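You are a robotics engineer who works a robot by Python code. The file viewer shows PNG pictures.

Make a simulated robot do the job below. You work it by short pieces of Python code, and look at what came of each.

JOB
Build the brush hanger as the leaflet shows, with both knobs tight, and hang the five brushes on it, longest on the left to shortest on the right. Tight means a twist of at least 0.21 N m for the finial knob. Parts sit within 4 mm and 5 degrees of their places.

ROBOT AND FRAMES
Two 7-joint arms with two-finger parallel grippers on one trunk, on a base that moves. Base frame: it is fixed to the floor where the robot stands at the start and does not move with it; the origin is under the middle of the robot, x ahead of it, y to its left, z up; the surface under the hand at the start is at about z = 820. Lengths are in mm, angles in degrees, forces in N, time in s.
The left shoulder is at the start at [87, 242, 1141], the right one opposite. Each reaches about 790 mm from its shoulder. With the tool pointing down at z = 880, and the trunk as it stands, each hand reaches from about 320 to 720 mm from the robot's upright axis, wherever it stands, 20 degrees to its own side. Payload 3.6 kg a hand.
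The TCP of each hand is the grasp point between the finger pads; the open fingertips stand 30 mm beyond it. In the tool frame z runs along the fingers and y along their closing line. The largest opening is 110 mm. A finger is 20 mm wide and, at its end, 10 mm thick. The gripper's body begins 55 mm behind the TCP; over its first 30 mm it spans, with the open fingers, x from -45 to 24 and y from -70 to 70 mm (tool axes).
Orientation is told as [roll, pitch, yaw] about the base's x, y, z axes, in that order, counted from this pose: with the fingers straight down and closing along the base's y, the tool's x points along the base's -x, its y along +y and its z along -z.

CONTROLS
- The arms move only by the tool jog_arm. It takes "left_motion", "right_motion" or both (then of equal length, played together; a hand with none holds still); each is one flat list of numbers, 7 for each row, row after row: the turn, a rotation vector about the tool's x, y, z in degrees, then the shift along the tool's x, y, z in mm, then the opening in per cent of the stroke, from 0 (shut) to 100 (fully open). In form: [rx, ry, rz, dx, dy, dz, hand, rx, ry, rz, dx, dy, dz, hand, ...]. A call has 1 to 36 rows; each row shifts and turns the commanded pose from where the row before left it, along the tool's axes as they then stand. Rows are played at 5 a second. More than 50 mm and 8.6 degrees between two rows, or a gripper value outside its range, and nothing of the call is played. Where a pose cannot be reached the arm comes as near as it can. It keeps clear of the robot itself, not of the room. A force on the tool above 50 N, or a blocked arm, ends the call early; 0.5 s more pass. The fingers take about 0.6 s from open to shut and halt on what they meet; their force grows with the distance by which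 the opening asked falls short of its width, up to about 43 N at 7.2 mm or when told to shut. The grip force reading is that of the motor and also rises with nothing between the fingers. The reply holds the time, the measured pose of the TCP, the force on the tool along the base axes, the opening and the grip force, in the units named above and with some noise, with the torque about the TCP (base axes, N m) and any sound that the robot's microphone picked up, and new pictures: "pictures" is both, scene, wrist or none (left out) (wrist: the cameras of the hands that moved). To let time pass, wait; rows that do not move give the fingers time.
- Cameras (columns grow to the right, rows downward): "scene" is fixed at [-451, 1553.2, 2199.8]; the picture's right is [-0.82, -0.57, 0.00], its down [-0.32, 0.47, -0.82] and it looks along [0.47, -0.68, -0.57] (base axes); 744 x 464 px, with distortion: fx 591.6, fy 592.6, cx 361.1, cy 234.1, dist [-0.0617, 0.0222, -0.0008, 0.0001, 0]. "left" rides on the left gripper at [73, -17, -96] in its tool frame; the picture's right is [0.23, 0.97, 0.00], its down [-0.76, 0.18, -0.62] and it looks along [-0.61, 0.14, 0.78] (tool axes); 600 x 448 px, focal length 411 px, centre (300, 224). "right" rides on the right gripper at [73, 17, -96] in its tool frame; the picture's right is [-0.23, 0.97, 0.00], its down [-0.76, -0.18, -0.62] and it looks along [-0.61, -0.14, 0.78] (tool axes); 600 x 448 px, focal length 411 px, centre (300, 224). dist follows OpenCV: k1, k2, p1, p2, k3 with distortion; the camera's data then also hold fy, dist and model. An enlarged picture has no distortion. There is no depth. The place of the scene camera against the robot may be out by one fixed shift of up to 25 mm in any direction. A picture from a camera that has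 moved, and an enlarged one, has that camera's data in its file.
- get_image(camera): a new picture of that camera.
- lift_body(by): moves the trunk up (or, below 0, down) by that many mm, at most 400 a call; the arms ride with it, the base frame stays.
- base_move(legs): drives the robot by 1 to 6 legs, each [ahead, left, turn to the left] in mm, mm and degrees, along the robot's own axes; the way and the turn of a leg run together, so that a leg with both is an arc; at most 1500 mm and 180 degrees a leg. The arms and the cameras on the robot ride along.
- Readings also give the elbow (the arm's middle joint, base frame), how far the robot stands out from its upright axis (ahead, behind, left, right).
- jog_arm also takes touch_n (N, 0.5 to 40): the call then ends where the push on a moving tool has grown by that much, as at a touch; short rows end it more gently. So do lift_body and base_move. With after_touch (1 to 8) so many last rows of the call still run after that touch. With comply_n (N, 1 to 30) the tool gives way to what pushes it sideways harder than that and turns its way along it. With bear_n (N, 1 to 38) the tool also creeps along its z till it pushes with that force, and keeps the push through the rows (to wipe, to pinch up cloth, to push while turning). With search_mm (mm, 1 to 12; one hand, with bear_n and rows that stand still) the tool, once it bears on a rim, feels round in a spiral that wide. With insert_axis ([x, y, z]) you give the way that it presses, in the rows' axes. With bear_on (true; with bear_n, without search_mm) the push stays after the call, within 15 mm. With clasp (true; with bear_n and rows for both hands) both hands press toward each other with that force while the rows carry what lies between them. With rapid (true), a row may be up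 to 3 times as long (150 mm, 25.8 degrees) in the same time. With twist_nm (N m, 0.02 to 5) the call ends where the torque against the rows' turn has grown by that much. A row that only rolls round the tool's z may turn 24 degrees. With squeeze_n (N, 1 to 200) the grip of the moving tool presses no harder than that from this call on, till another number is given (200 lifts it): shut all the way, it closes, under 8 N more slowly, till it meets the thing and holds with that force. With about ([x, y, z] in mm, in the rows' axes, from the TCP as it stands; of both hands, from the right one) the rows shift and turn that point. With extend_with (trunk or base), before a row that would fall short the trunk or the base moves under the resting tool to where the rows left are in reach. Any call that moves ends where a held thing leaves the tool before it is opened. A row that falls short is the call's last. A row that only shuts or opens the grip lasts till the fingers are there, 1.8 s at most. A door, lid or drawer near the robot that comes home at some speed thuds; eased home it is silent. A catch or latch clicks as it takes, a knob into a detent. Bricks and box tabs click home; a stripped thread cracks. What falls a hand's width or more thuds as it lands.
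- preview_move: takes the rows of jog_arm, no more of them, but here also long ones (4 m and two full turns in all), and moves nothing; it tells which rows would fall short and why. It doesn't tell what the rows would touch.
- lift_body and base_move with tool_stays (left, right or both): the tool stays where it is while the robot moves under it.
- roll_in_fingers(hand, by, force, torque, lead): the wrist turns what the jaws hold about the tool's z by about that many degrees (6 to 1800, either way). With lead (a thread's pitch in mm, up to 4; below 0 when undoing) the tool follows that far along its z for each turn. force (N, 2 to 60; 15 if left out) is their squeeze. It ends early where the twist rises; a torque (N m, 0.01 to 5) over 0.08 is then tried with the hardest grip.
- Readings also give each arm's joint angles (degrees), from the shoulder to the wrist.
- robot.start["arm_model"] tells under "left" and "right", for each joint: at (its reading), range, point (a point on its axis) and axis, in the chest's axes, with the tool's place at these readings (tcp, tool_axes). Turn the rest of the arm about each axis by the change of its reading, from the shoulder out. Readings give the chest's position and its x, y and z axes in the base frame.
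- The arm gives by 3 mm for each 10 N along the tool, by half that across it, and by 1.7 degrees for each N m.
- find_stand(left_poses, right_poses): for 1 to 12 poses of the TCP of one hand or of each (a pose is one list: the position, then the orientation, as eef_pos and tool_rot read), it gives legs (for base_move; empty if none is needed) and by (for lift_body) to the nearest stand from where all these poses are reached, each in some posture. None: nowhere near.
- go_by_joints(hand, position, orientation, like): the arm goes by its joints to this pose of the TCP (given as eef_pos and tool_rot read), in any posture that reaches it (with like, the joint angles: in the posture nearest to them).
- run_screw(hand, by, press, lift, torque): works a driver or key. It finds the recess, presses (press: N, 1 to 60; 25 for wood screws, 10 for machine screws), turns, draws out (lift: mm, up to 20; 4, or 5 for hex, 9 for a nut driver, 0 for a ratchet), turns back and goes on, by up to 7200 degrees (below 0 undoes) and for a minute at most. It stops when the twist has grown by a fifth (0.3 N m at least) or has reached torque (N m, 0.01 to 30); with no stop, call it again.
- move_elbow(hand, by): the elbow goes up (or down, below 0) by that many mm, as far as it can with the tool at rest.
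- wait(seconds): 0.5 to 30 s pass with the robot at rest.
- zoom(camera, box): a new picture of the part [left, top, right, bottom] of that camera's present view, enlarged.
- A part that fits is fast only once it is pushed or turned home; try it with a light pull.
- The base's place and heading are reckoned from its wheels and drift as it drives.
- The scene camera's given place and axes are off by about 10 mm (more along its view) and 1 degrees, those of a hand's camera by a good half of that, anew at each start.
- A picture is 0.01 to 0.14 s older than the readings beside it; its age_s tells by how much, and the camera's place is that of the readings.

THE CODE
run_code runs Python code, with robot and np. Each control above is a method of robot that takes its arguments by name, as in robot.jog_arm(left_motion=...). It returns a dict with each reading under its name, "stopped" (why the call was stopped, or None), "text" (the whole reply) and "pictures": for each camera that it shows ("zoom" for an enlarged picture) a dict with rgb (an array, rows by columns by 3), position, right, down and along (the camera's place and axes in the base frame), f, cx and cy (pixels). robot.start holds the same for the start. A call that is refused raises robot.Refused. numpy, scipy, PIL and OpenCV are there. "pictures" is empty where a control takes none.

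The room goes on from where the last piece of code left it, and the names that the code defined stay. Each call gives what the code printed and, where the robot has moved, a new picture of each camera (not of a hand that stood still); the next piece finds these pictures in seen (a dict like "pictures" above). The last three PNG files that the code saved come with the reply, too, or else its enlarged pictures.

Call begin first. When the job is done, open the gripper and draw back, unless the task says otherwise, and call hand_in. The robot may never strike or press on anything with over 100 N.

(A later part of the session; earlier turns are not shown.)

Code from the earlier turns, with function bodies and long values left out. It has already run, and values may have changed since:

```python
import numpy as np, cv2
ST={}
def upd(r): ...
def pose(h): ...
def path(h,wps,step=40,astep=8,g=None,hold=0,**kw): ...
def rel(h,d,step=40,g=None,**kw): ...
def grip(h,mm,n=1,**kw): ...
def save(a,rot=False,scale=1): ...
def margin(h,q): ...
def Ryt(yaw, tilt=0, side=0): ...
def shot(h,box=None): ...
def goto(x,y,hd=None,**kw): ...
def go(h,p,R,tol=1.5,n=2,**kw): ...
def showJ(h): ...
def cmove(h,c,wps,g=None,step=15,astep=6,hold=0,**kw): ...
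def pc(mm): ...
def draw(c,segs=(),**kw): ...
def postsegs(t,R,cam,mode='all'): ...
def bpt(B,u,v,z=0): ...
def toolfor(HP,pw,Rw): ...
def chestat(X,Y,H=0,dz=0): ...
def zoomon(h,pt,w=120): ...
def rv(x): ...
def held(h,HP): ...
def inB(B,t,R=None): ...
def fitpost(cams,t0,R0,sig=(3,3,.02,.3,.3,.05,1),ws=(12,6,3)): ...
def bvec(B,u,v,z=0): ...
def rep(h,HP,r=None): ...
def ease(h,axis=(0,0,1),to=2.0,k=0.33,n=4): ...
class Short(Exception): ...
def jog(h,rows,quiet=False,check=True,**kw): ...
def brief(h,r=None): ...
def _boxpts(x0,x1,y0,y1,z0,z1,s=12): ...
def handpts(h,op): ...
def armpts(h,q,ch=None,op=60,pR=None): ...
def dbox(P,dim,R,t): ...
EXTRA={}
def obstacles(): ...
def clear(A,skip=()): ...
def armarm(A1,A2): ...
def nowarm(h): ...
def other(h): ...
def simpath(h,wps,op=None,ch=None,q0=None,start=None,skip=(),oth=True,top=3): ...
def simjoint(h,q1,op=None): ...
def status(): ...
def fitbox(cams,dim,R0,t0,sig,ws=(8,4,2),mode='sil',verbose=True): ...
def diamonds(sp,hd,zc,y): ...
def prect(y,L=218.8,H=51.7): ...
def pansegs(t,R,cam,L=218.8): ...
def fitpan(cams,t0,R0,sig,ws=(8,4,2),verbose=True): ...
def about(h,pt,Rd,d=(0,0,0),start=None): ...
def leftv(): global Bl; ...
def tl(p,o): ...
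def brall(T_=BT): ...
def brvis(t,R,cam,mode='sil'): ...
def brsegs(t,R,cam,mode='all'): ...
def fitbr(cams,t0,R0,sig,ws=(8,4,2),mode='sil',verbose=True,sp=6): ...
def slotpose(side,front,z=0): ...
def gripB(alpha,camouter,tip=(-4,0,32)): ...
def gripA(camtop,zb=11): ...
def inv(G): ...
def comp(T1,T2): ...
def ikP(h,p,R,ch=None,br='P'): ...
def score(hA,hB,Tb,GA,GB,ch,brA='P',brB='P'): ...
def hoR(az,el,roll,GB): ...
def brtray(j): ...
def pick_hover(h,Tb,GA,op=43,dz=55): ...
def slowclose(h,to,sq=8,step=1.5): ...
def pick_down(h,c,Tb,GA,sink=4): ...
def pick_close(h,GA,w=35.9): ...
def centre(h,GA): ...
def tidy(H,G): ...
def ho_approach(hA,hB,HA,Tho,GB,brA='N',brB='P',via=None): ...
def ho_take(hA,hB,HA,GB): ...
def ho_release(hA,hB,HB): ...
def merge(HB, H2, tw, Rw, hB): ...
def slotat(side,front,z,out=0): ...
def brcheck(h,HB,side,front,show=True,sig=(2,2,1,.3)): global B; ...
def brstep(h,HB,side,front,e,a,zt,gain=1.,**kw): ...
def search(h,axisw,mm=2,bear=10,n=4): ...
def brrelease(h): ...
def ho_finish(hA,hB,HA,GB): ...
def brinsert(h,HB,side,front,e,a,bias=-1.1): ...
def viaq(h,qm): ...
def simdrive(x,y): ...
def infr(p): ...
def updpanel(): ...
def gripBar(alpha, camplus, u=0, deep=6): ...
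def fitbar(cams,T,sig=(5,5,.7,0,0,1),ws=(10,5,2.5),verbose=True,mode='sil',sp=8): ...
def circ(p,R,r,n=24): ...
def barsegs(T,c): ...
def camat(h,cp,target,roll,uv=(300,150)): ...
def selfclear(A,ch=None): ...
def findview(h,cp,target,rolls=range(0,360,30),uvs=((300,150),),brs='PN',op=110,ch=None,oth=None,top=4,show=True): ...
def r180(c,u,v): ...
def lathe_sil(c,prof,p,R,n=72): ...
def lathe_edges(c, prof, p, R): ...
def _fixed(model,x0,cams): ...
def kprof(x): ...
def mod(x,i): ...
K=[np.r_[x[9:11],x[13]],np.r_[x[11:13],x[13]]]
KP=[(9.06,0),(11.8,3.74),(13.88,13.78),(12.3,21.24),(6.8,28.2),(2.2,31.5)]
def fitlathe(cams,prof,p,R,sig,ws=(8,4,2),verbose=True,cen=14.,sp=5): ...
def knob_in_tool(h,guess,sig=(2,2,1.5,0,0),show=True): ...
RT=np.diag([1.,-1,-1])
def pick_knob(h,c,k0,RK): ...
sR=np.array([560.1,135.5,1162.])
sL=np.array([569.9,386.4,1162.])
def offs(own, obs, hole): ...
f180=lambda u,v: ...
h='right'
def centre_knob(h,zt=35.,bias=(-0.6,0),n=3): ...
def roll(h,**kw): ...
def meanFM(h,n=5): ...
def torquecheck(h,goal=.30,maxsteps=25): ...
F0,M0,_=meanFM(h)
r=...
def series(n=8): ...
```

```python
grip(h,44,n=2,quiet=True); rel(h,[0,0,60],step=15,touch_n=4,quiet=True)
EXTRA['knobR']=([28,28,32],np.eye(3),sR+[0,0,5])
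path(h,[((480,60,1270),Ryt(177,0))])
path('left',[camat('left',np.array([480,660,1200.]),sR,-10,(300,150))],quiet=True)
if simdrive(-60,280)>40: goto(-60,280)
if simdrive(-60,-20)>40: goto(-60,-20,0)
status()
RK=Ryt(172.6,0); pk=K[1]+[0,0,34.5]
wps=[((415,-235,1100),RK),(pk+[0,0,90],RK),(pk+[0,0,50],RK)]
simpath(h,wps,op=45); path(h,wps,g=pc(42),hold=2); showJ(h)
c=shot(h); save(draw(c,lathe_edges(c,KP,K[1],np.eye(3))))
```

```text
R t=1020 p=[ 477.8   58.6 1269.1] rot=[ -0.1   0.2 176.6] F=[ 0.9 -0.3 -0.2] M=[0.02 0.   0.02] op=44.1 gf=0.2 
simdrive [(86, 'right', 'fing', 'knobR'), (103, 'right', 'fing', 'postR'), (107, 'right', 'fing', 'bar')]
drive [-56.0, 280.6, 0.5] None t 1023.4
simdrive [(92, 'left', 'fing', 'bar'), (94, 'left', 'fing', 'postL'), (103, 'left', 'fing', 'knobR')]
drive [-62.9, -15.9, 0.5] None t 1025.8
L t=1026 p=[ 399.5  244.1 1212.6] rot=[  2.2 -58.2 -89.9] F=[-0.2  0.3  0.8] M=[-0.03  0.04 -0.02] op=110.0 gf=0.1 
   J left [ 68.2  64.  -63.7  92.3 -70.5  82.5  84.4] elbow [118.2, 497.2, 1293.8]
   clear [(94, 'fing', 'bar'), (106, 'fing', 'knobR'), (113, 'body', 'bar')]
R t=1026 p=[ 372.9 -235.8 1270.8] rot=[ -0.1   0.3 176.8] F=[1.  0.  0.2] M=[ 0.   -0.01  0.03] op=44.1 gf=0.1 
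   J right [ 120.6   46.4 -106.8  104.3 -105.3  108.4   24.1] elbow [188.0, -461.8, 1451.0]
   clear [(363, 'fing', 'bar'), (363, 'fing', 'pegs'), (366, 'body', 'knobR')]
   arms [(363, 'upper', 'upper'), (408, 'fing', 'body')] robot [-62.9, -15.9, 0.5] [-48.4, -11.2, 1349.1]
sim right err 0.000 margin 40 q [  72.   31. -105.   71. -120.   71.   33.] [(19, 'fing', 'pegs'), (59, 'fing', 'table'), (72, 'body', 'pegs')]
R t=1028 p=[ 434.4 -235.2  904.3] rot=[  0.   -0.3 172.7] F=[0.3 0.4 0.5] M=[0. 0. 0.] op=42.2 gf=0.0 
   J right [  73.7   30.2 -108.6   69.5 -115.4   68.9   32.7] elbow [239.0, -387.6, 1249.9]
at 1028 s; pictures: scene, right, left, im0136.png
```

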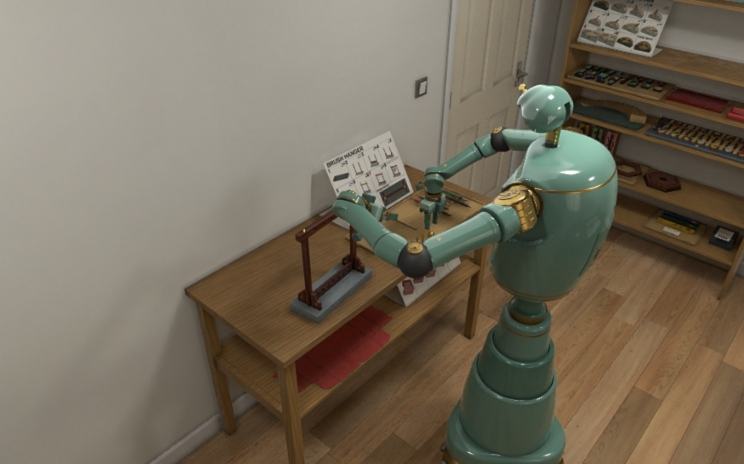

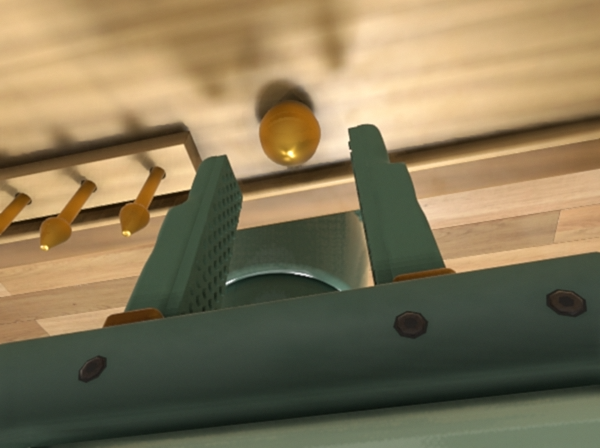

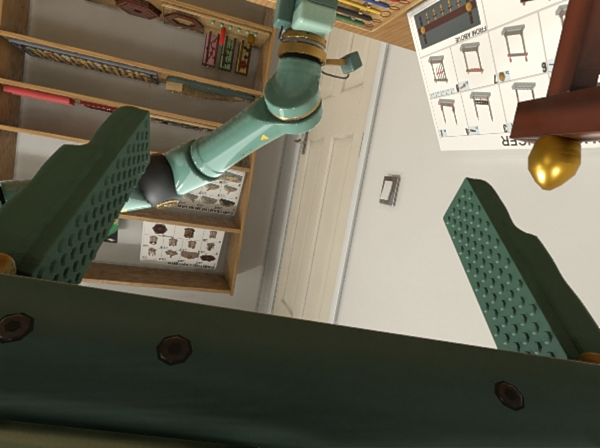

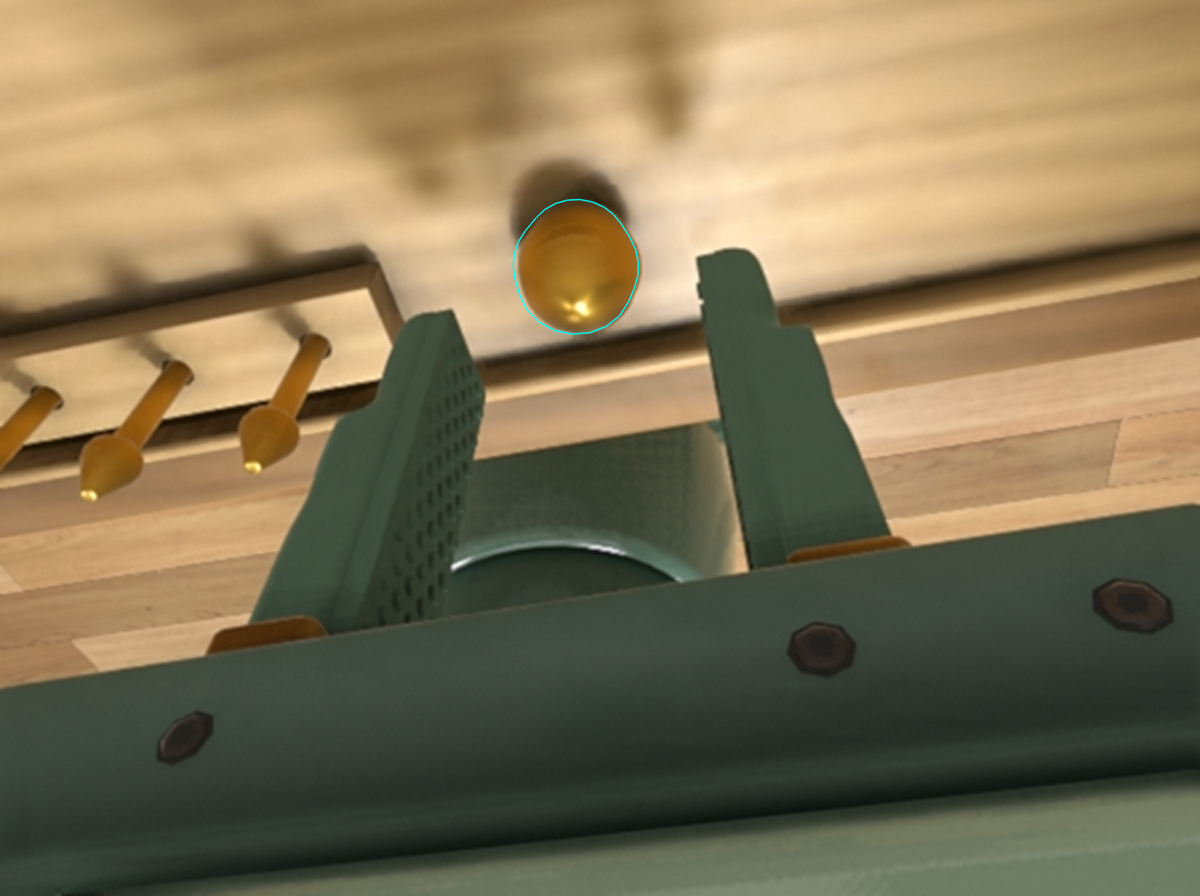

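```python
k1,_=fitlathe([c],KP,K[1],np.eye(3),(3,3,.3,0,0)); pk=k1+[0,0,34.5]
cmove(h,c,[(pk+[0,0,25],RK),(pk,RK)],step=5,touch_n=3,hold=2)
centre_knob(h,zt=34.5,bias=(-0.9,0))
jog(h,[[0]*6+[0]]*2,squeeze_n=5); jog(h,[[0]*6+[0]]*2,squeeze_n=20)
assert abs(ST[h+'_opening']-27.3)<2
rel(h,[0,0,15],step=5,touch_n=6,quiet=True); rel(h,[0,0,70],step=25,hold=3)
HK=knob_in_tool(h,(np.array([0,0,34.5]),RT),sig=(1,1,1,2,2)); print(HK)
```

```text
fit [-0.41 -0.69 -0.27  0.    0.  ] n [47] med 0.41 sd [0.16 0.1  0.28]
R t=1031 p=[ 427.1 -229.6  861.1] rot=[ -0.3  -0.1 172.2] F=[ 0.1 -0.4 -0.3] M=[ 0.01 -0.02  0.01] op=42.2 gf=0.0 
fit [ 3.02 -1.5   0.53  0.    0.  ] n [47] med 1.19 sd [0.12 0.04 0.21]
knob in tool [ 3.02  1.5  33.97]
fit [ 0.11 -0.31 -3.41  0.    0.  ] n [84] med 0.33 sd [0.06 0.02 0.11]
knob in tool [ 0.11  0.31 37.91]
fit [ 1.77 -1.06 -0.78  0.    0.  ] n [86] med 0.33 sd [0.06 0.02 0.1 ]
knob in tool [ 1.77  1.06 35.28]
R t=1035 p=[ 428.6 -232.2  858.2] rot=[  0.1   0.3 172.2] F=[0.3 0.6 0.1] M=[-0.05  0.02 -0.04] op=27.9 gf=5.3 
R t=1036 p=[ 428.5 -232.9  857.9] rot=[  0.1   0.3 172.1] F=[ 0.5 -0.2  0.4] M=[-0.03  0.02  0.02] op=27.1 gf=20.2 
R t=1038 p=[ 428.4 -232.3  943.4] rot=[  0.1   0.3 172.2] F=[-0.7 -0.1 -0.5] M=[ 0.01  0.03 -0.01] op=27.0 gf=20.3 
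fit [ 0.25 -0.16  0.54  0.49 -0.64] n [61] med 0.30 sd [0.13 0.05 0.17 0.4  0.75]
(array([ 0.41,  0.04, 33.96]), array([[ 1.  , -0.  , -0.01],
       [ 0.  , -1.  ,  0.01],
       [-0.01, -0.01, -1.  ]]))
at 1038 s; pictures: scene, right, im0137.png, im0138.png
```

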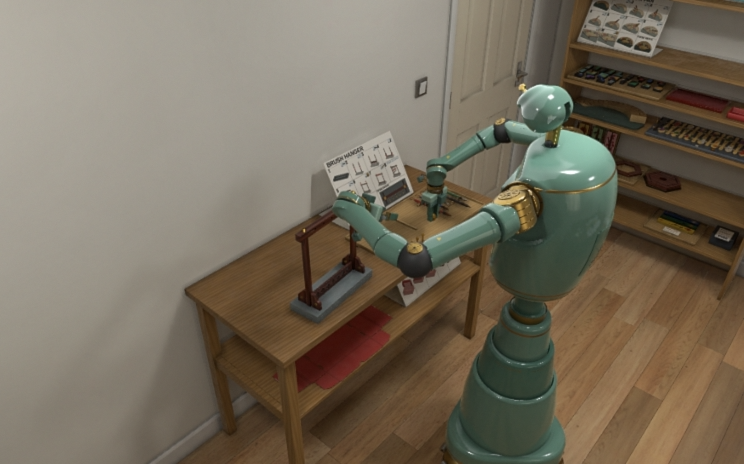

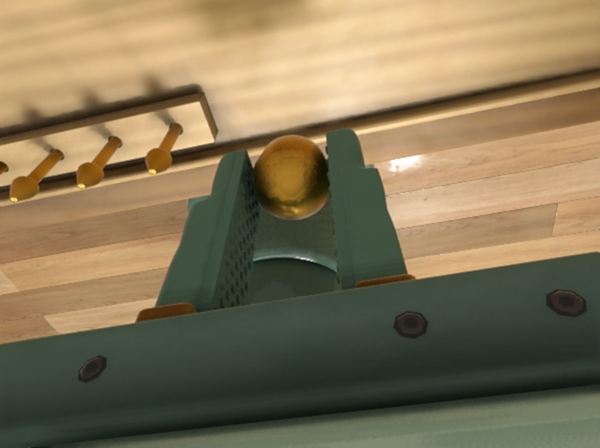

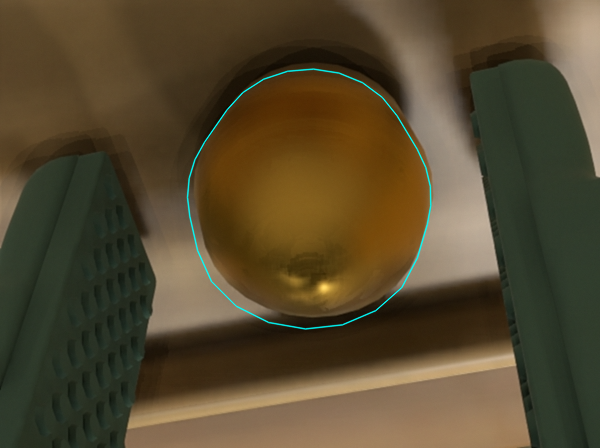

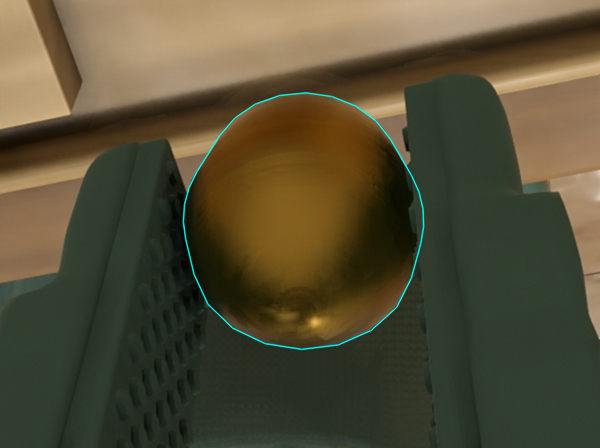

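```python
wps=[((420,-235,1100),RK),((410,-200,1280),Ryt(177,0))]; simpath('right',wps); path('right',wps,quiet=True)
if simdrive(-60,480)>40: goto(-60,480,0)
if simdrive(45,480)>30: goto(45,480)
RK=Ryt(177,0); wps=[(sL+[-10,0,34+60],RK)]; simpath('right',wps); path('right',wps,quiet=True)
go('right',sL+[0,0,34+25],RK,step=10,touch_n=3); showJ('right')
VF2=camat('left',np.array([370,600,1140.]),sL,-50,(300,150)); VE2=camat('left',np.array([585,760,1190.]),sL,0,(300,150)); VM2=camat('left',np.array([460,720,1170.]),sL,-25)
simpath('left',[VM2,VF2],op=110); path('left',[VM2,VF2],hold=2,quiet=True)
_,zo=zoomon('right',sL,100); _,zf=zoomon('left',sL+[0,0,15],100)
save(np.hstack([draw(zo,pts=[sL],scale=1),draw(zf,lathe_edges(zf,KP,*held('right',HK)),pts=[sL],scale=1)[::-1,::-1]]))
```

```text
sim right err 0.000 margin 40 q [ 118.   37. -104.   93. -106.  110.   22.] [(64, 'fing', 'pegs'), (119, 'fing', 'table'), (132, 'body', 'pegs')]
simdrive [(95, 'left', 'fing', 'bar'), (98, 'left', 'fing', 'postL'), (106, 'left', 'fing', 'knobR')]
drive [-60.4, 470.2, 0.4] None t 1044.7
simdrive [(104, 'right', 'fing', 'bar'), (112, 'right', 'fing', 'postL'), (138, 'right', 'fing', 'knobR')]
drive [45.6, 479.0, 0.2] None t 1047.2
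sim right err 0.000 margin 42 q [ 113.   19. -104.   76. -103.  106.   24.] [(61, 'fing', 'postL'), (75, 'fing', 'bar'), (136, 'body', 'postL')]
R t=1052 p=[ 569.   386.2 1220.8] rot=[  0.2  -0.2 177.1] F=[-0.3 -0.4 -0.3] M=[ 0.02  0.01 -0.01] op=27.0 gf=20.6 
   J right [ 108.2   18.4 -104.    75.4 -105.7  103.7   25.3] elbow [383.5, 168.6, 1423.5]
sim left err 0.000 margin 23 q [ 75.  52. -98. 121.   4.  -3. 107.] [(112, 'fing', 'bar'), (120, 'fing', 'other body'), (131, 'fing', 'postL')]
at 1055 s; pictures: scene, right, left, im0139.png
```

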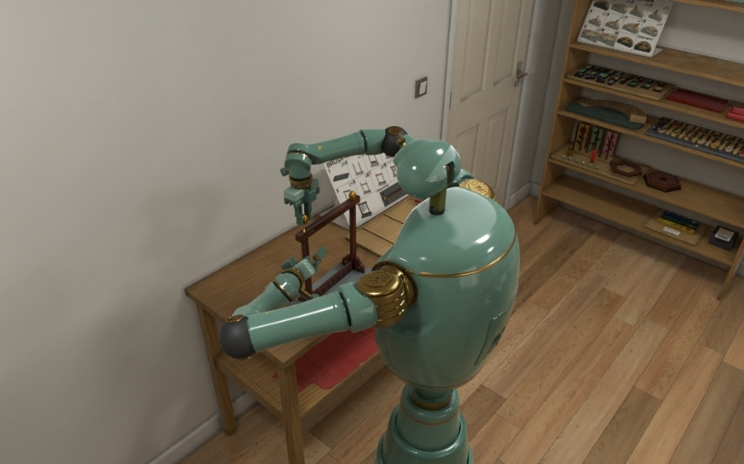

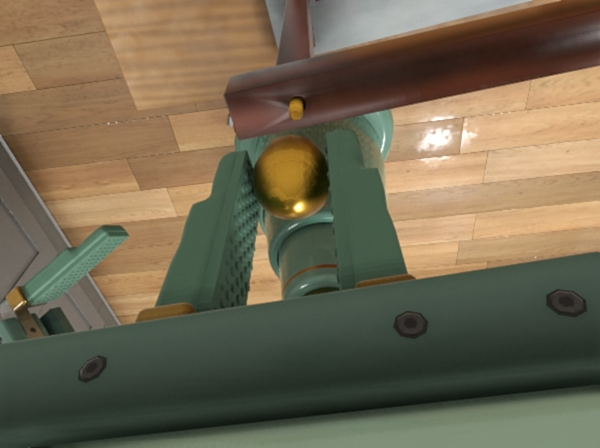

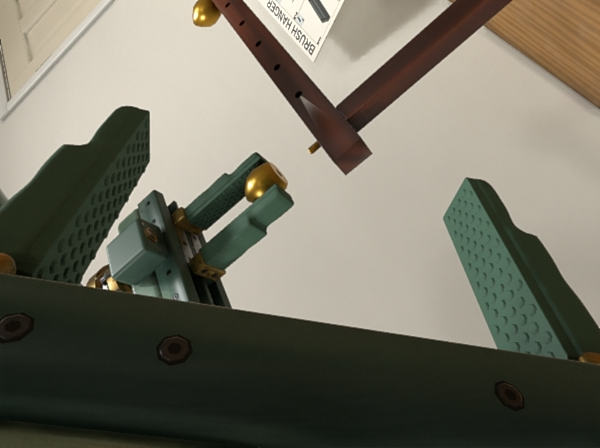

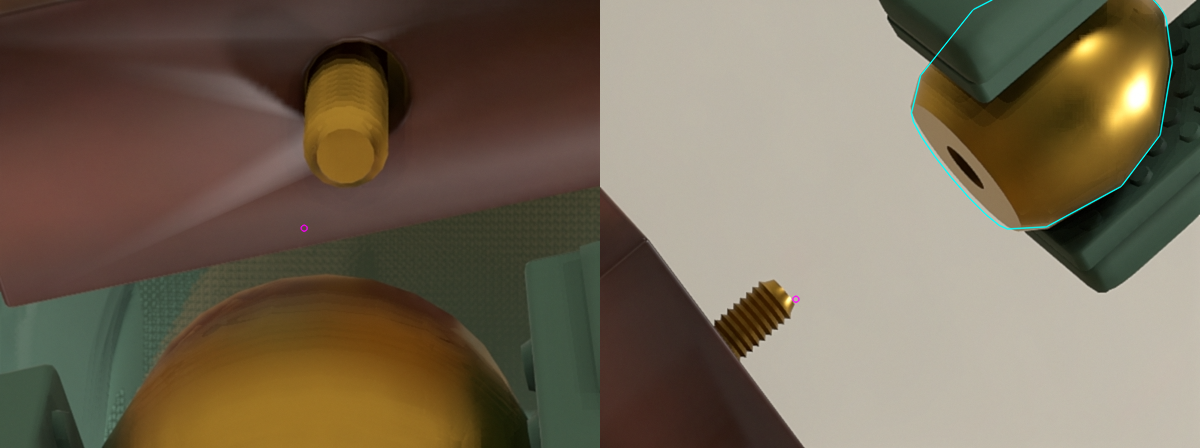

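```python
hole=comp((zo['tp'],zo['tR']),HK)[0]+zo['tR']@[-0.8,0,0]
d=offs((zo,345,156),[(zf,f180(185,292),f180(366,167.5))],hole); sL=hole+d
rel('right',d+[0,0,4],step=3,touch_n=2,hold=2)
_,zf=zoomon('left',sL+[0,0,5],70)
path('left',[VM2,VE2],hold=2,quiet=True); _,ze=zoomon('left',sL+[0,0,5],70)
save(np.hstack([zf['rgb'][::-1,::-1],ze['rgb'][::-1,::-1]]))
```

```text
target - held [  6.32  -2.71 -25.72] res [0.06]
R t=1057 p=[ 572.2  382.2 1199.5] rot=[  0.2  -0.2 177.1] F=[-0.4  0.5 -0.3] M=[-0.06 -0.03 -0.03] op=27.0 gf=21.1
at 1059 s; pictures: scene, right, left, im0140.png
```

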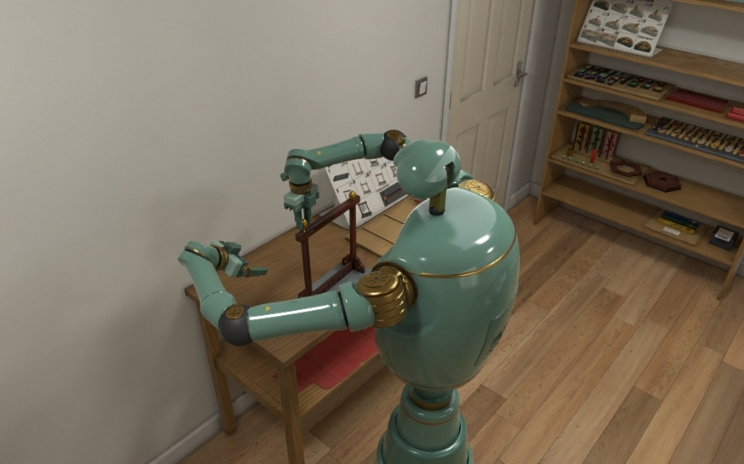

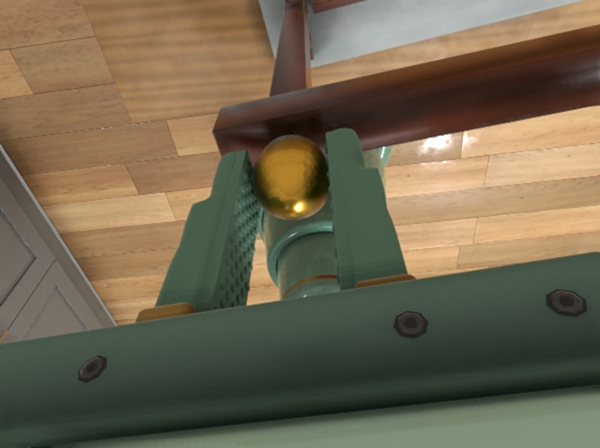

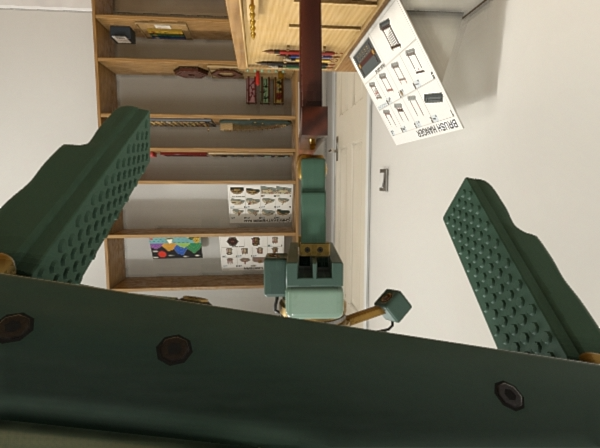

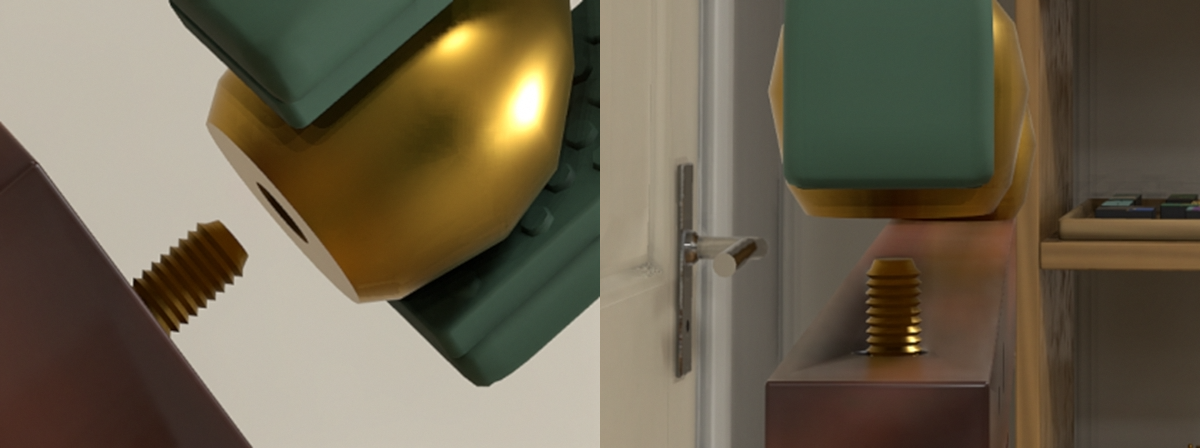

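```python
hole=held('right',HK)[0]
d=offs(None,[(zf,f180(232,239),f180(283,213)),(ze,f180(294,260),f180(299.5,216))],hole)
h='right'; rel(h,[d[0],d[1],d[2]+2],step=1,touch_n=2,hold=1,quiet=True)
z0=pose(h)[0][2]; r=rel(h,[0,0,-8],step=.8,touch_n=2.5,hold=1); print(z0-pose(h)[0][2])
_,ze=zoomon('left',sL+[0,0,5],70); save(ze,rot=True)
```

```text
target - held [ 0.61  0.96 -4.63] res [0.16]
R t=1063 p=[ 575.5  382.  1189.3] rot=[  0.1  -0.2 177.1] F=[ 0.2  0.2 -2. ] M=[ 0.05  0.02 -0.03] op=27.0 gf=20.6 STOP: stopped in row 10 (right hand): the force on the tool changed by as much as was asked; the commanded pose now lies on the row's line, as far along as 
7.2999999999999545
at 1063 s; pictures: scene, right, im0141.png
```

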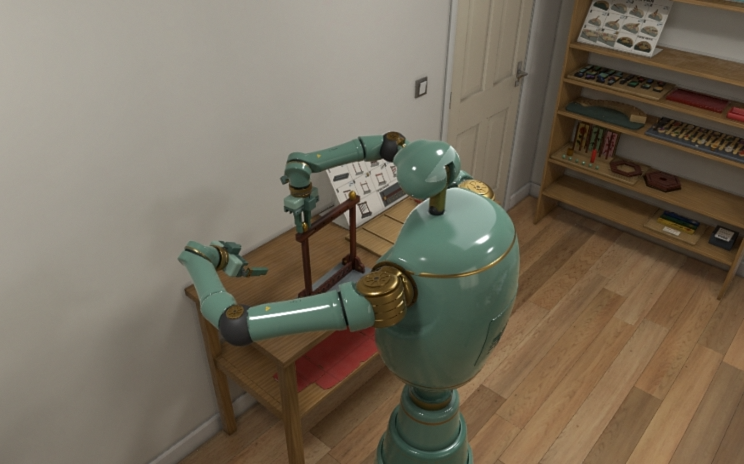

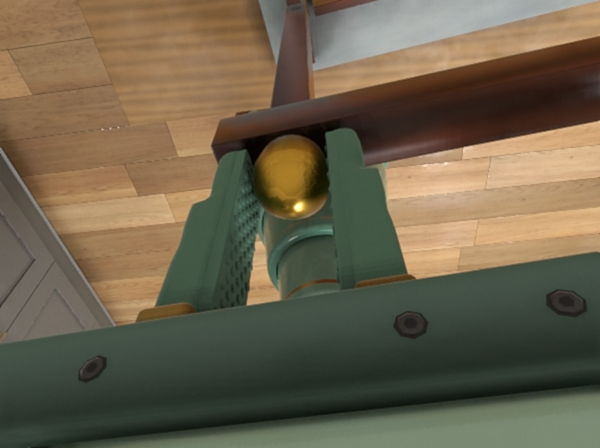

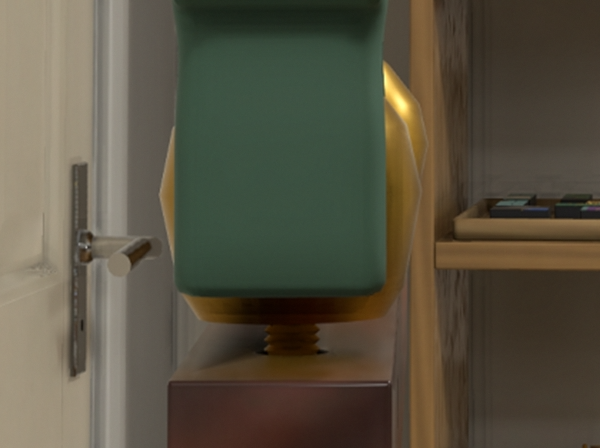

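```python
r=jog(h,[[0,0,10,0,0,0,0]]*11,bear_n=4,about=[-0.8,0,30],twist_nm=.15)
grip(h,38,n=2,quiet=True); p,R=pose(h); path(h,[(None,Ryt(130,0)),(p+[0,0,.8],Ryt(200,0))],hold=2,touch_n=4,quiet=True)
centre_knob(h,zt=34.5,bias=(-0.9,0))
r=roll(h,by=720,force=15,torque=0.3,lead=1.0)
_,ze=zoomon('left',sL+[0,0,5],70); save(ze,rot=True)
```

```text
R t=1066 p=[ 573.5  383.9 1189.4] rot=[ 0.1  0.1 66.9] F=[-0.2 -0.3  3.1] M=[-0.06  0.02  0.  ] op=27.0 gf=20.1 
fit [-3.39  1.08 -2.38  0.    0.  ] n [29] med 1.18 sd [0.19 0.06 0.34]
knob in tool [-3.39 -1.08 36.88]
fit [0.54 0.45 3.92 0.   0.  ] n [62] med 0.31 sd [0.08 0.02 0.14]
knob in tool [ 0.54 -0.45 30.58]
fit [ 1.03 -0.16  0.21  0.    0.  ] n [58] med 0.33 sd [0.08 0.03 0.15]
knob in tool [ 1.03  0.16 34.29]
R t=1119 p=[ 569.6  385.2 1186.3] rot=[  -0.3    0.5 -160.4] F=[ 0.2  0.  -0.1] M=[0.01 0.03 0.  ] op=42.3 gf=0.0 
   > fingers rolled: 720.0
   > strokes: 6
   stopped: None
   J right [ 106.8   19.3 -107.2   77.5 -103.2   96.6    6.3] elbow [381.9, 162.1, 1414.1]
at 1119 s; pictures: scene, right, im0142.png, im0143.png
```

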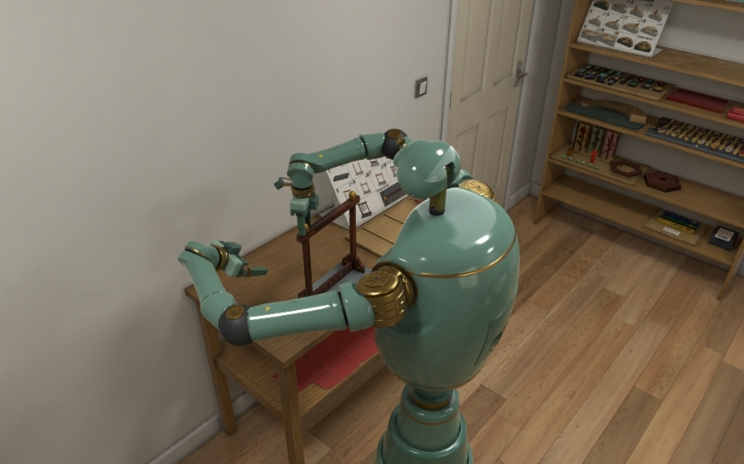

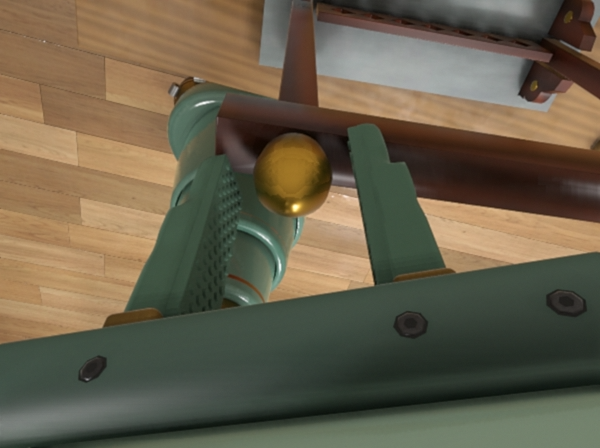

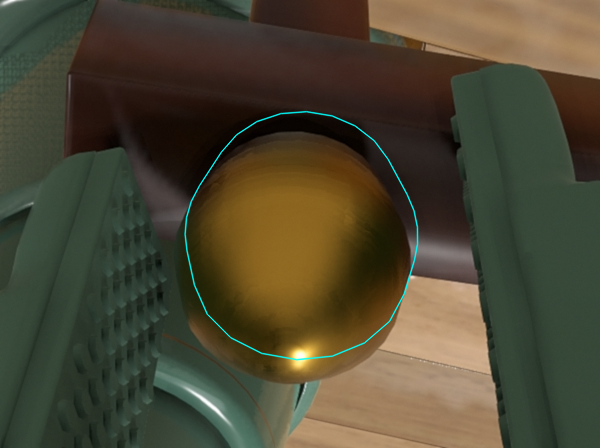

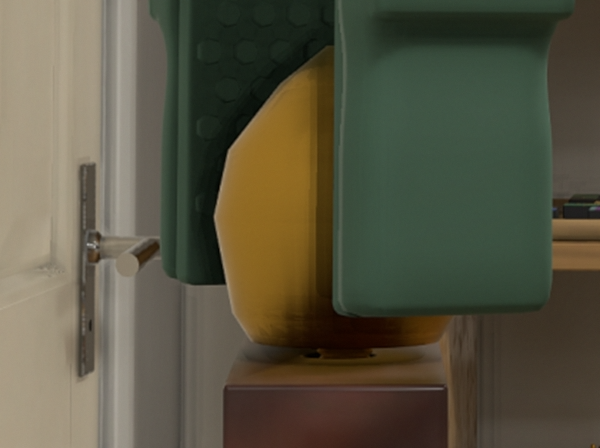

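```python
centre_knob(h,zt=34.5,bias=(-0.9,0),n=2)
r=roll(h,by=1000,force=15,torque=0.32,lead=1.0)
_,ze=zoomon('left',sL+[0,0,5],70); save(ze,rot=True)
```

```text
fit [ 0.41 -0.43 -0.62  0.    0.  ] n [59] med 0.28 sd [0.08 0.02 0.15]
knob in tool [ 0.41  0.43 35.12]
fit [ 0.77  0.04 -0.02  0.    0.  ] n [59] med 0.28 sd [0.08 0.02 0.16]
knob in tool [ 0.77 -0.04 34.52]
R t=1185 p=[ 567.9  383.1 1185.8] rot=[ -0.6  -0.4 127.2] F=[0.2 0.1 0.3] M=[-0.01  0.   -0.01] op=42.9 gf=0.1 STOP: the twist at the wrist rose to the torque asked for
   > fingers rolled: 743.0
   > strokes: 8
   stopped: the twist at the wrist rose to the torque asked for
   J right [ 104.3   20.  -103.6   77.8 -107.3   99.3   78.2] elbow [382.5, 160.3, 1405.2]
at 1185 s; pictures: scene, right, im0144.png, im0145.png
```

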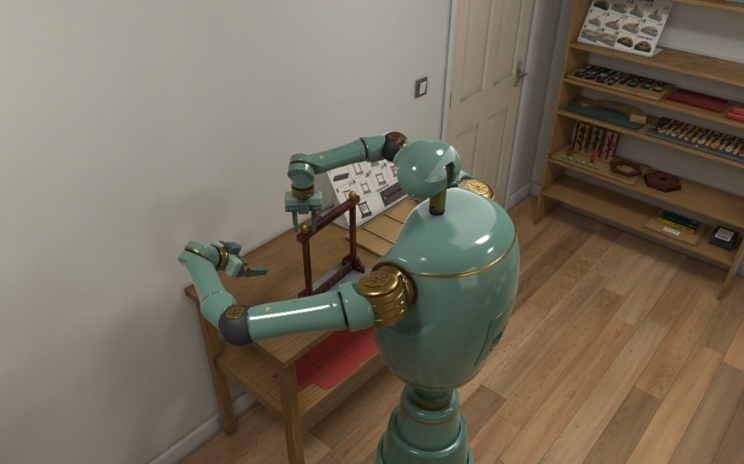

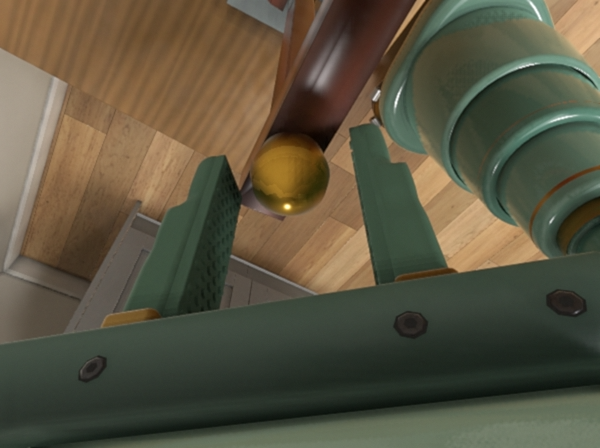

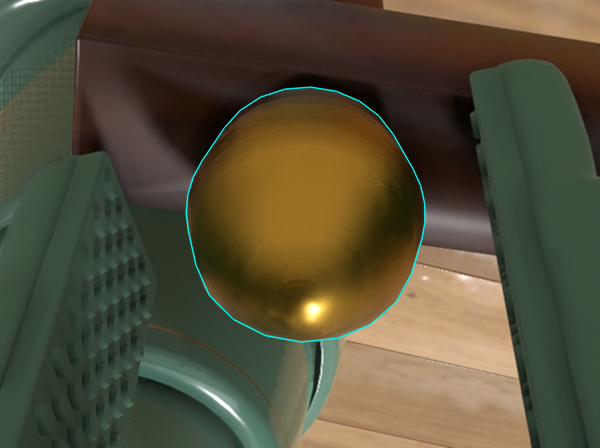

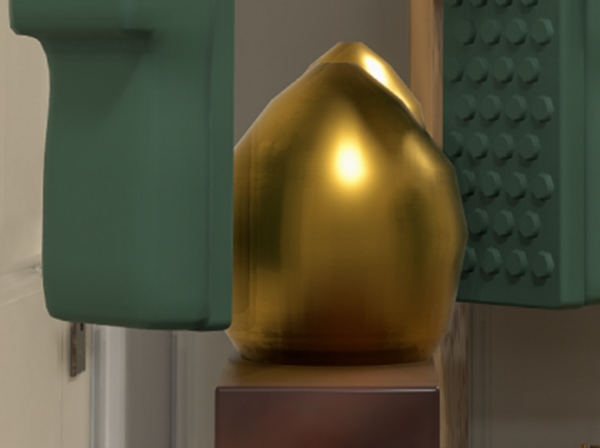

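```python
centre_knob(h,zt=34.5,bias=(-0.9,0),n=2)
F0,M0,_=meanFM(h,3); print(F0,M0)
jog(h,[[0]*6+[0]]*2,squeeze_n=8,quiet=True); jog(h,[[0]*6+[0]]*2,squeeze_n=200)
for i in range(5):
    r=jog(h,[[0,0,2,0,0,0,0]],quiet=True); print(ST[h+'_tool_rot'][2],ST[h+'_moment'],ST[h+'_contact_force'])
    if ST[h+'_moment'][2]-M0[2]>.36 and i>1: break
series(3)
grip(h,44,n=2,quiet=True); rel(h,[0,0,60],step=15,touch_n=4)
```

```text
fit [ 1.4   0.38 -0.36  0.    0.  ] n [78] med 0.61 sd [0.07 0.03 0.13]
knob in tool [ 1.4  -0.38 34.86]
fit [ 1.19 -0.23  0.22  0.    0.  ] n [79] med 0.58 sd [0.07 0.03 0.13]
knob in tool [ 1.19  0.23 34.28]
[ 0.13 -0.27  0.03] [-0.    0.01 -0.01]
R t=1190 p=[ 567.8  383.3 1187.6] rot=[ -0.5  -0.4 127.2] F=[-0.7 -1.3  1.9] M=[-0.16  0.16 -0.04] op=26.2 gf=40.8 
125.8 [-0.05, 0.06, 0.3] [0.1, -1.8, 1.5]
123.7 [0.0, -0.05, 0.35] [-0.1, 0.0, 2.1]
121.8 [0.01, 0.01, 0.35] [-0.1, -0.4, 1.8]
119.9 [0.04, -0.05, 0.36] [0.9, 0.3, 1.3]
  t [0.  0.5 1.  1.5] 
  Mz [0.36 0.25 0.2  0.1 ] 
  yaw [119.9 119.5 119.4 119.4]
R t=1197 p=[ 568.4  384.8 1245.6] rot=[ -0.7  -0.4 119. ] F=[-1.   0.6  0.2] M=[0.03 0.03 0.02] op=44.0 gf=0.0
at 1197 s; pictures: scene, right, im0146.png
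```

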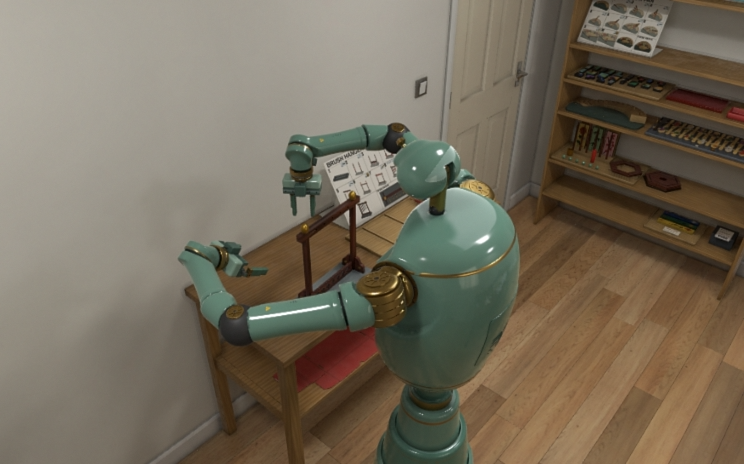

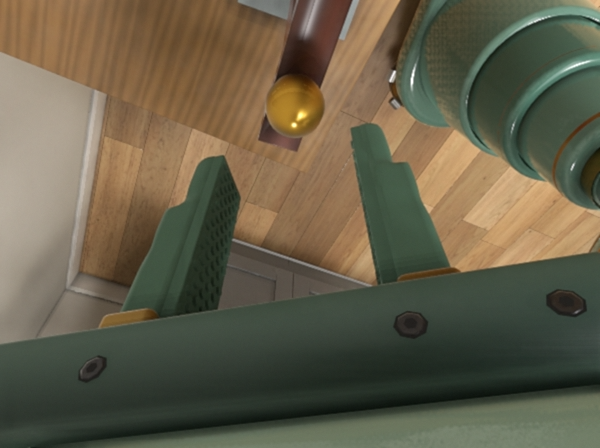

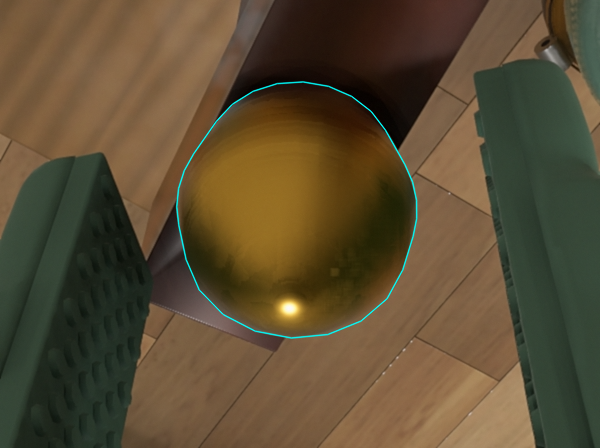

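```python
print([k for k in ST.keys()]); print({k:ST[k] for k in ST if not k.startswith(('left','right','chest'))})
LOG=[]
_known=('time','left_','right_','trunk travel','robot x','stands out','chest ','stopped','left joints allow','right joints allow','fingers rolled','strokes')
def upd(r):
    for k,v in r.items():
        if k not in('pictures','text'): ST[k]=v
    for l in r['text'].split('\n'):
        if l.strip() and not l.startswith(_known):
            LOG.append((ST['time'],l))
            if any(w in l.lower() for w in('sound','heard','click','crack','thud','microphone')): print('   !!',l)
    return r
EXTRA['knobL']=([28,28,32],np.eye(3),np.array([568,384,1167.]))
for X,Y in[(-30,200),(-80,200),(-80,260),(-30,280)]:
  for dz in(200,100):
    ch=chestat(X,Y,0,dz); cp=ch[0]
    o=[]
    for p,R in[((437,-170,892),Ryt(172.6,0)),((455,-22,892),Ryt(172.6,0)),((470,178,1139),Ryt(177.5,90)),((470,344,1139),Ryt(177.5,90)),((520,344,1139),Ryt(177.5,90))]:
      for br in 'PN':
        q=ikP('right',np.array(p,float),R,ch,br); o.append(None if q is None else (br,round(margin('right',q)),selfclear(armpts('right',q,ch,20),ch)))
    print(X,Y,dz,np.round(cp),o)
```

```text
['stopped', 'time', 'left_eef_pos', 'left_tool_rot', 'left_contact_force', 'left_moment', 'left_opening', 'left_grip_force', 'left_joint angles', 'left_elbow', 'right_eef_pos', 'right_tool_rot', 'right_contact_force', 'right_moment', 'right_opening', 'right_grip_force', 'right_joint angles', 'right_elbow', 'trunk travel left (down, up)', 'robot x, y, heading', 'stands out', 'chest position', 'chest axes', 'arm_model', "right joints allow a turn about the tool's z of", 'left_mean force', 'right_mean force', "left joints allow a turn about the tool's z of", 'stopped in row 7 (right hand)', 'left hand out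 of reach, approached as far as the arm can', 'stopped in row 3 (right hand)', 'stopped in row 12 (right hand)', 'stopped in row 8 (right hand)', 'stopped in row 4 (left hand)', 'stopped in row 16 (right hand)', 'stopped in row 5 (left hand)', 'stopped in row 7 (left hand)', 'stopped in row 6 (left hand)', 'the left tool went since the first touch', 'stopped in row 10 (right hand)', 'stopped in row 14 (right hand)', 'stopped in row 3 (left hand)', 'stopped in row 15 (left hand)', 'stopped in row 6 (right hand)', 'the right tool went since the first touch', 'stopped in row 4 (right hand)', 'stopped in row 17 (right hand)', 'fingers rolled', 'strokes']
{'stopped': None, 'time': 1197.2, 'trunk travel left (down, up)': [-462.0, 301.0], 'robot x, y, heading': [45.5, 479.0, 0.2], 'stands out': [605.0, 317.0, 508.0, 389.0], 'arm_model': {'left': {'at': [137.13, 21.19, -98.66, 89.67, 163.03, -117.28, 106.9], 'range': [[-66.0, 170.0], [-23.0, 147.0], [-147.0, 147.0], [2.0, 144.0], [-164.0, 164.0], [-164.0, 164.0], [-172.0, 172.0]], 'point': [[19.3, 173.8, 0.2], [19.3, 241.8, 0.2], [78.7, 275.6, 64.1], [227.4, 327.7, 218.1], [278.8, 253.7, 253.1], [348.7, 73.5, 285.2], [359.0, 73.5, 231.2]], 'axis': [[0.0, -1.0, 0.0001], [-0.7333, 0.0001, 0.6799], [-0.6339, -0.3615, -0.6837], [0.688, 0.1403, -0.7121], [-0.357, 0.9197, -0.1637], [-0.9081, 0.2511, 0.3353], [-0.1882, 0.0001, 0.9821]], 'slides': [False, False, False, False, False, False, False], 'tcp': [384.4, 73.5, 98.6], 'tool_axes': [[-0.9821, -0.0009, -0.1882], [-0.0008, 1.0, -0.0002], [0.1882, -0.0001, -0.9821]]}, 'right': {'at': [126.3, 57.19, -75.4, 127.07, -109.29, 139.54, -156.07], 'range': [[-66.0, 170.0], [-23.0, 147.0], [-147.0, 147.0], [2.0, 144.0], [-164.0, 164.0], [-164.0, 164.0], [-172.0, 172.0]], 'point': [[19.3, -173.6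, 0.2], [19.3, -241.6, 0.2], [60.2, -320.3, 30.3], [170.3, -488.5, 120.4], [202.3, -413.6, 172.4], [229.8, -232.5, 241.5], [240.1, -232.5, 187.5]], 'axis': [[0.0, -1.0, 0.0001], [0.5925, -0.0001, -0.8056], [0.4365, -0.8405, 0.3211], [-0.744, -0.1365, 0.654], [0.1405, 0.925, 0.353], [-0.2507, 0.7915, -0.5574], [0.1881, -0.0001, -0.9822]], 'slides': [False, False, False, False, False, False, False], 'tcp': [265.5, -232.5, 54.9], 'tool_axes': [[-0.9822, 0.0001, -0.1881], [0.0001, 1.0, -0.0001], [0.1881, -0.0001, -0.9822]]}}, 'stopped in row 7 (right hand)': "the force on the tool changed by as much as was asked; the commanded pose now lies on the row's line, as far along as the tool got", 'stopped in row 3 (right hand)': 'the torque grew by the amount asked; the commanded pose is now the measured one', 'stopped in row 12 (right hand)': "the force on the tool changed by as much as was asked; the commanded pose now lies on the row's line, as far along as the tool got", 'stopped in row 8 (right hand)': "the force on the tool changed by as much as was asked; the commanded pose now lies on the row's line, as far along as the tool got", 'stopped in row 4 (left hand)': "the force on the tool changed by as much as was asked; the commanded pose now lies on the row's line, as far along as the tool got", 'stopped in row 16 (right hand)': "the force on the tool changed by as much as was asked; the commanded pose now lies on the row's line, as far along as the tool got", 'stopped in row 5 (left hand)': "the force on the tool changed by as much as was asked; the commanded pose now lies on the row's line, as far along as the tool got", 'stopped in row 7 (left hand)': "the force on the tool changed by as much as was asked; the commanded pose now lies on the row's line, as far along as the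 tool got", 'stopped in row 6 (left hand)': "the force on the tool changed by as much as was asked; the commanded pose now lies on the row's line, as far along as the tool got", 'the left tool went since the first touch': [-0.3, 0.2, 0.0], 'stopped in row 10 (right hand)': "the force on the tool changed by as much as was asked; the commanded pose now lies on the row's line, as far along as the tool got", 'stopped in row 14 (right hand)': "the force on the tool changed by as much as was asked; the commanded pose now lies on the row's line, as far along as the tool got", 'stopped in row 3 (left hand)': "the force on the tool changed by as much as was asked; the commanded pose now lies on the row's line, as far along as the tool got", 'stopped in row 15 (left hand)': "the force on the tool changed by as much as was asked; the commanded pose now lies on the row's line, as far along as the tool got", 'stopped in row 6 (right hand)': "the force on the tool changed by as much as was asked; the commanded pose now lies on the row's line, as far along as the tool got", 'the right tool went since the first touch': [-0.3, 1.5, -12.0], 'stopped in row 4 (right hand)': 'it sank and bears again, or is held from two sides; the commanded pose is now the measured one', 'stopped in row 17 (right hand)': "the force on the tool changed by as much as was asked; the commanded pose now lies on the row's line, as far along as the tool got", 'fingers rolled': 743.0, 'strokes': 8}
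-30 200 200 [ -33.  200. 1344.] [('P', 44, 245), ('N', 49, 258), ('P', 52, 209), ('N', 44, 219), ('P', 39, 68), None, ('P', 7, 37), None, ('P', 4, 44), None]
-30 200 100 [   3.  200. 1244.] [('P', 53, 285), ('N', 42, 290), ('P', 53, 241), ('N', 42, 247), ('P', 26, 44), None, ('P', 9, 52), None, ('P', 9, 77), None]
-80 200 200 [ -83.  200. 1344.] [('P', 32, 216), ('N', 41, 230), ('P', 40, 177), ('N', 40, 187), ('P', 37, 110), None, ('P', 4, 44), None, None, None]
-80 200 100 [ -47.  200. 1244.] [('P', 53, 273), ('N', 47, 280), ('P', 57, 242), ('N', 44, 246), ('P', 35, 92), None, ('P', 9, 77), None, ('P', 7, 86), None]
-80 260 200 [ -83.  260. 1344.] [('P', 18, 216), ('N', 27, 226), ('P', 39, 194), ('N', 39, 204), ('P', 45, 121), None, ('P', 17, 79), None, ('P', 13, 86), None]
-80 260 100 [ -47.  260. 1244.] [('P', 43, 277), ('N', 49, 284), ('P', 63, 253), ('N', 46, 260), ('P', 27, 101), None, ('P', 20, 89), None, ('P', 19, 114), None]
-30 280 200 [ -33.  280. 1344.] [('P', 28, 249), ('N', 52, 262), ('P', 51, 225), ('N', 46, 239), ('P', 33, 83), None, ('P', 23, 57), None, ('P', 21, 88), None]
-30 280 100 [   3.  280. 1244.] [('P', 44, 293), ('N', 46, 298), ('P', 54, 268), ('N', 43, 273), ('P', 16, 58), None, ('P', 23, 49), None, ('P', 24, 90), None]
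at 1197 s; pictures: none, as the robot has not moved
```

```python
h='right'
wps=[((520,330,1280),Ryt(150,0)),((470,200,1280),Ryt(177,0))]; simpath(h,wps); path(h,wps,quiet=True)
path('left',[camat('left',np.array([500,860,1170.]),np.array([560,460,1140.]),0,(300,150))],quiet=True)
if simdrive(-50,479)>40: goto(-50,479)
if simdrive(-50,280)>40: goto(-50,280,0)
status()
for dz in(200,150,100):
  ch=chestat(-50,280,0,dz)
  for ypk,ypl in((-170,178),(-22,344)):
    p0=np.array([445,ypk,892.]); q0=ikP(h,p0,Ryt(172.6,0),ch,'N')
    simpath(h,[((445,ypk,980),Ryt(172.6,0)),((440,(ypk+ypl)/2,1080),Ryt(177,45)),((450,ypl,1139),Ryt(177.5,90)),((510,ypl,1139),Ryt(177.5,90))],op=12,ch=ch,q0=q0,start=(p0,Ryt(172.6,0)),oth=False,skip=(('fing','pegs'),))
```

```text
sim right err 0.000 margin 37 q [ 121.   56. -104.  107. -111.  117.   14.] [(41, 'fing', 'knobL'), (60, 'fing', 'postL'), (73, 'fing', 'bar')]
simdrive [(96, 'right', 'fing', 'knobR'), (111, 'right', 'fing', 'postR'), (120, 'right', 'fing', 'bar')]
drive [-51.6, 482.3, -0.1] None t 1201.8
simdrive [(115, 'left', 'fing', 'bar'), (122, 'left', 'fing', 'knobL'), (128, 'left', 'fing', 'postL')]
drive [-46.0, 278.9, 0.3] None t 1204.2
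L t=1204 p=[ 422.5  534.8 1180.1] rot=[  20.   -54.9 -105.5] F=[-0.5  0.7  0.5] M=[ 0.01 -0.02 -0.05] op=110.0 gf=0.1 
   J left [ 71.3  66.9 -73.8  94.9 -64.6  69.9  75.7] elbow [130.7, 797.1, 1302.0]
   clear [(119, 'fing', 'bar'), (126, 'fing', 'knobL'), (132, 'fing', 'postL')]
R t=1204 p=[ 376.3   -3.4 1277.9] rot=[ -0.1  -0.2 177. ] F=[-0.4  0.2 -0.3] M=[-0.04  0.    0.01] op=44.0 gf=0.1 
   J right [ 126.5   54.6 -111.5  106.4 -106.   111.6   15.3] elbow [166.1, -200.3, 1453.8]
   clear [(195, 'fing', 'knobR'), (202, 'fing', 'bar'), (208, 'fing', 'postR')]
   arms [(363, 'upper', 'upper'), (479, 'fing', 'body')] robot [-46.0, 278.9, 0.3] [-30.3, 277.6, 1347.7]
sim right err 0.647 margin 0 q [ 116.  -23. -147.  105. -164.   93.  149.] [(9, 'fing', 'bar'), (13, 'fing', 'knobR'), (16, 'fing', 'postR')]
sim right err 0.446 margin 0 q [ 101.  -23. -147.   74. -164.   94.  122.] [(17, 'fing', 'bar'), (17, 'fing', 'knobL'), (27, 'fing', 'postL')]
sim right err 0.545 margin 0 q [ 129.  -23. -147.  113. -164.   92.  151.] [(9, 'fing', 'bar'), (13, 'fing', 'knobR'), (16, 'fing', 'postR')]
sim right err 0.398 margin 0 q [ 115.  -23. -147.   85. -164.   96.  122.] [(17, 'fing', 'bar'), (17, 'fing', 'knobL'), (27, 'fing', 'postL')]
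sim right err 0.449 margin 0 q [ 141.  -23. -147.  120. -164.   90.  152.] [(9, 'fing', 'bar'), (13, 'fing', 'knobR'), (16, 'fing', 'postR')]
sim right err 0.238 margin 0 q [ 128.  -23. -145.   93. -164.   96.  121.] [(17, 'fing', 'bar'), (17, 'fing', 'knobL'), (27, 'fing', 'postL')]
at 1204 s; pictures: scene, right, left
```

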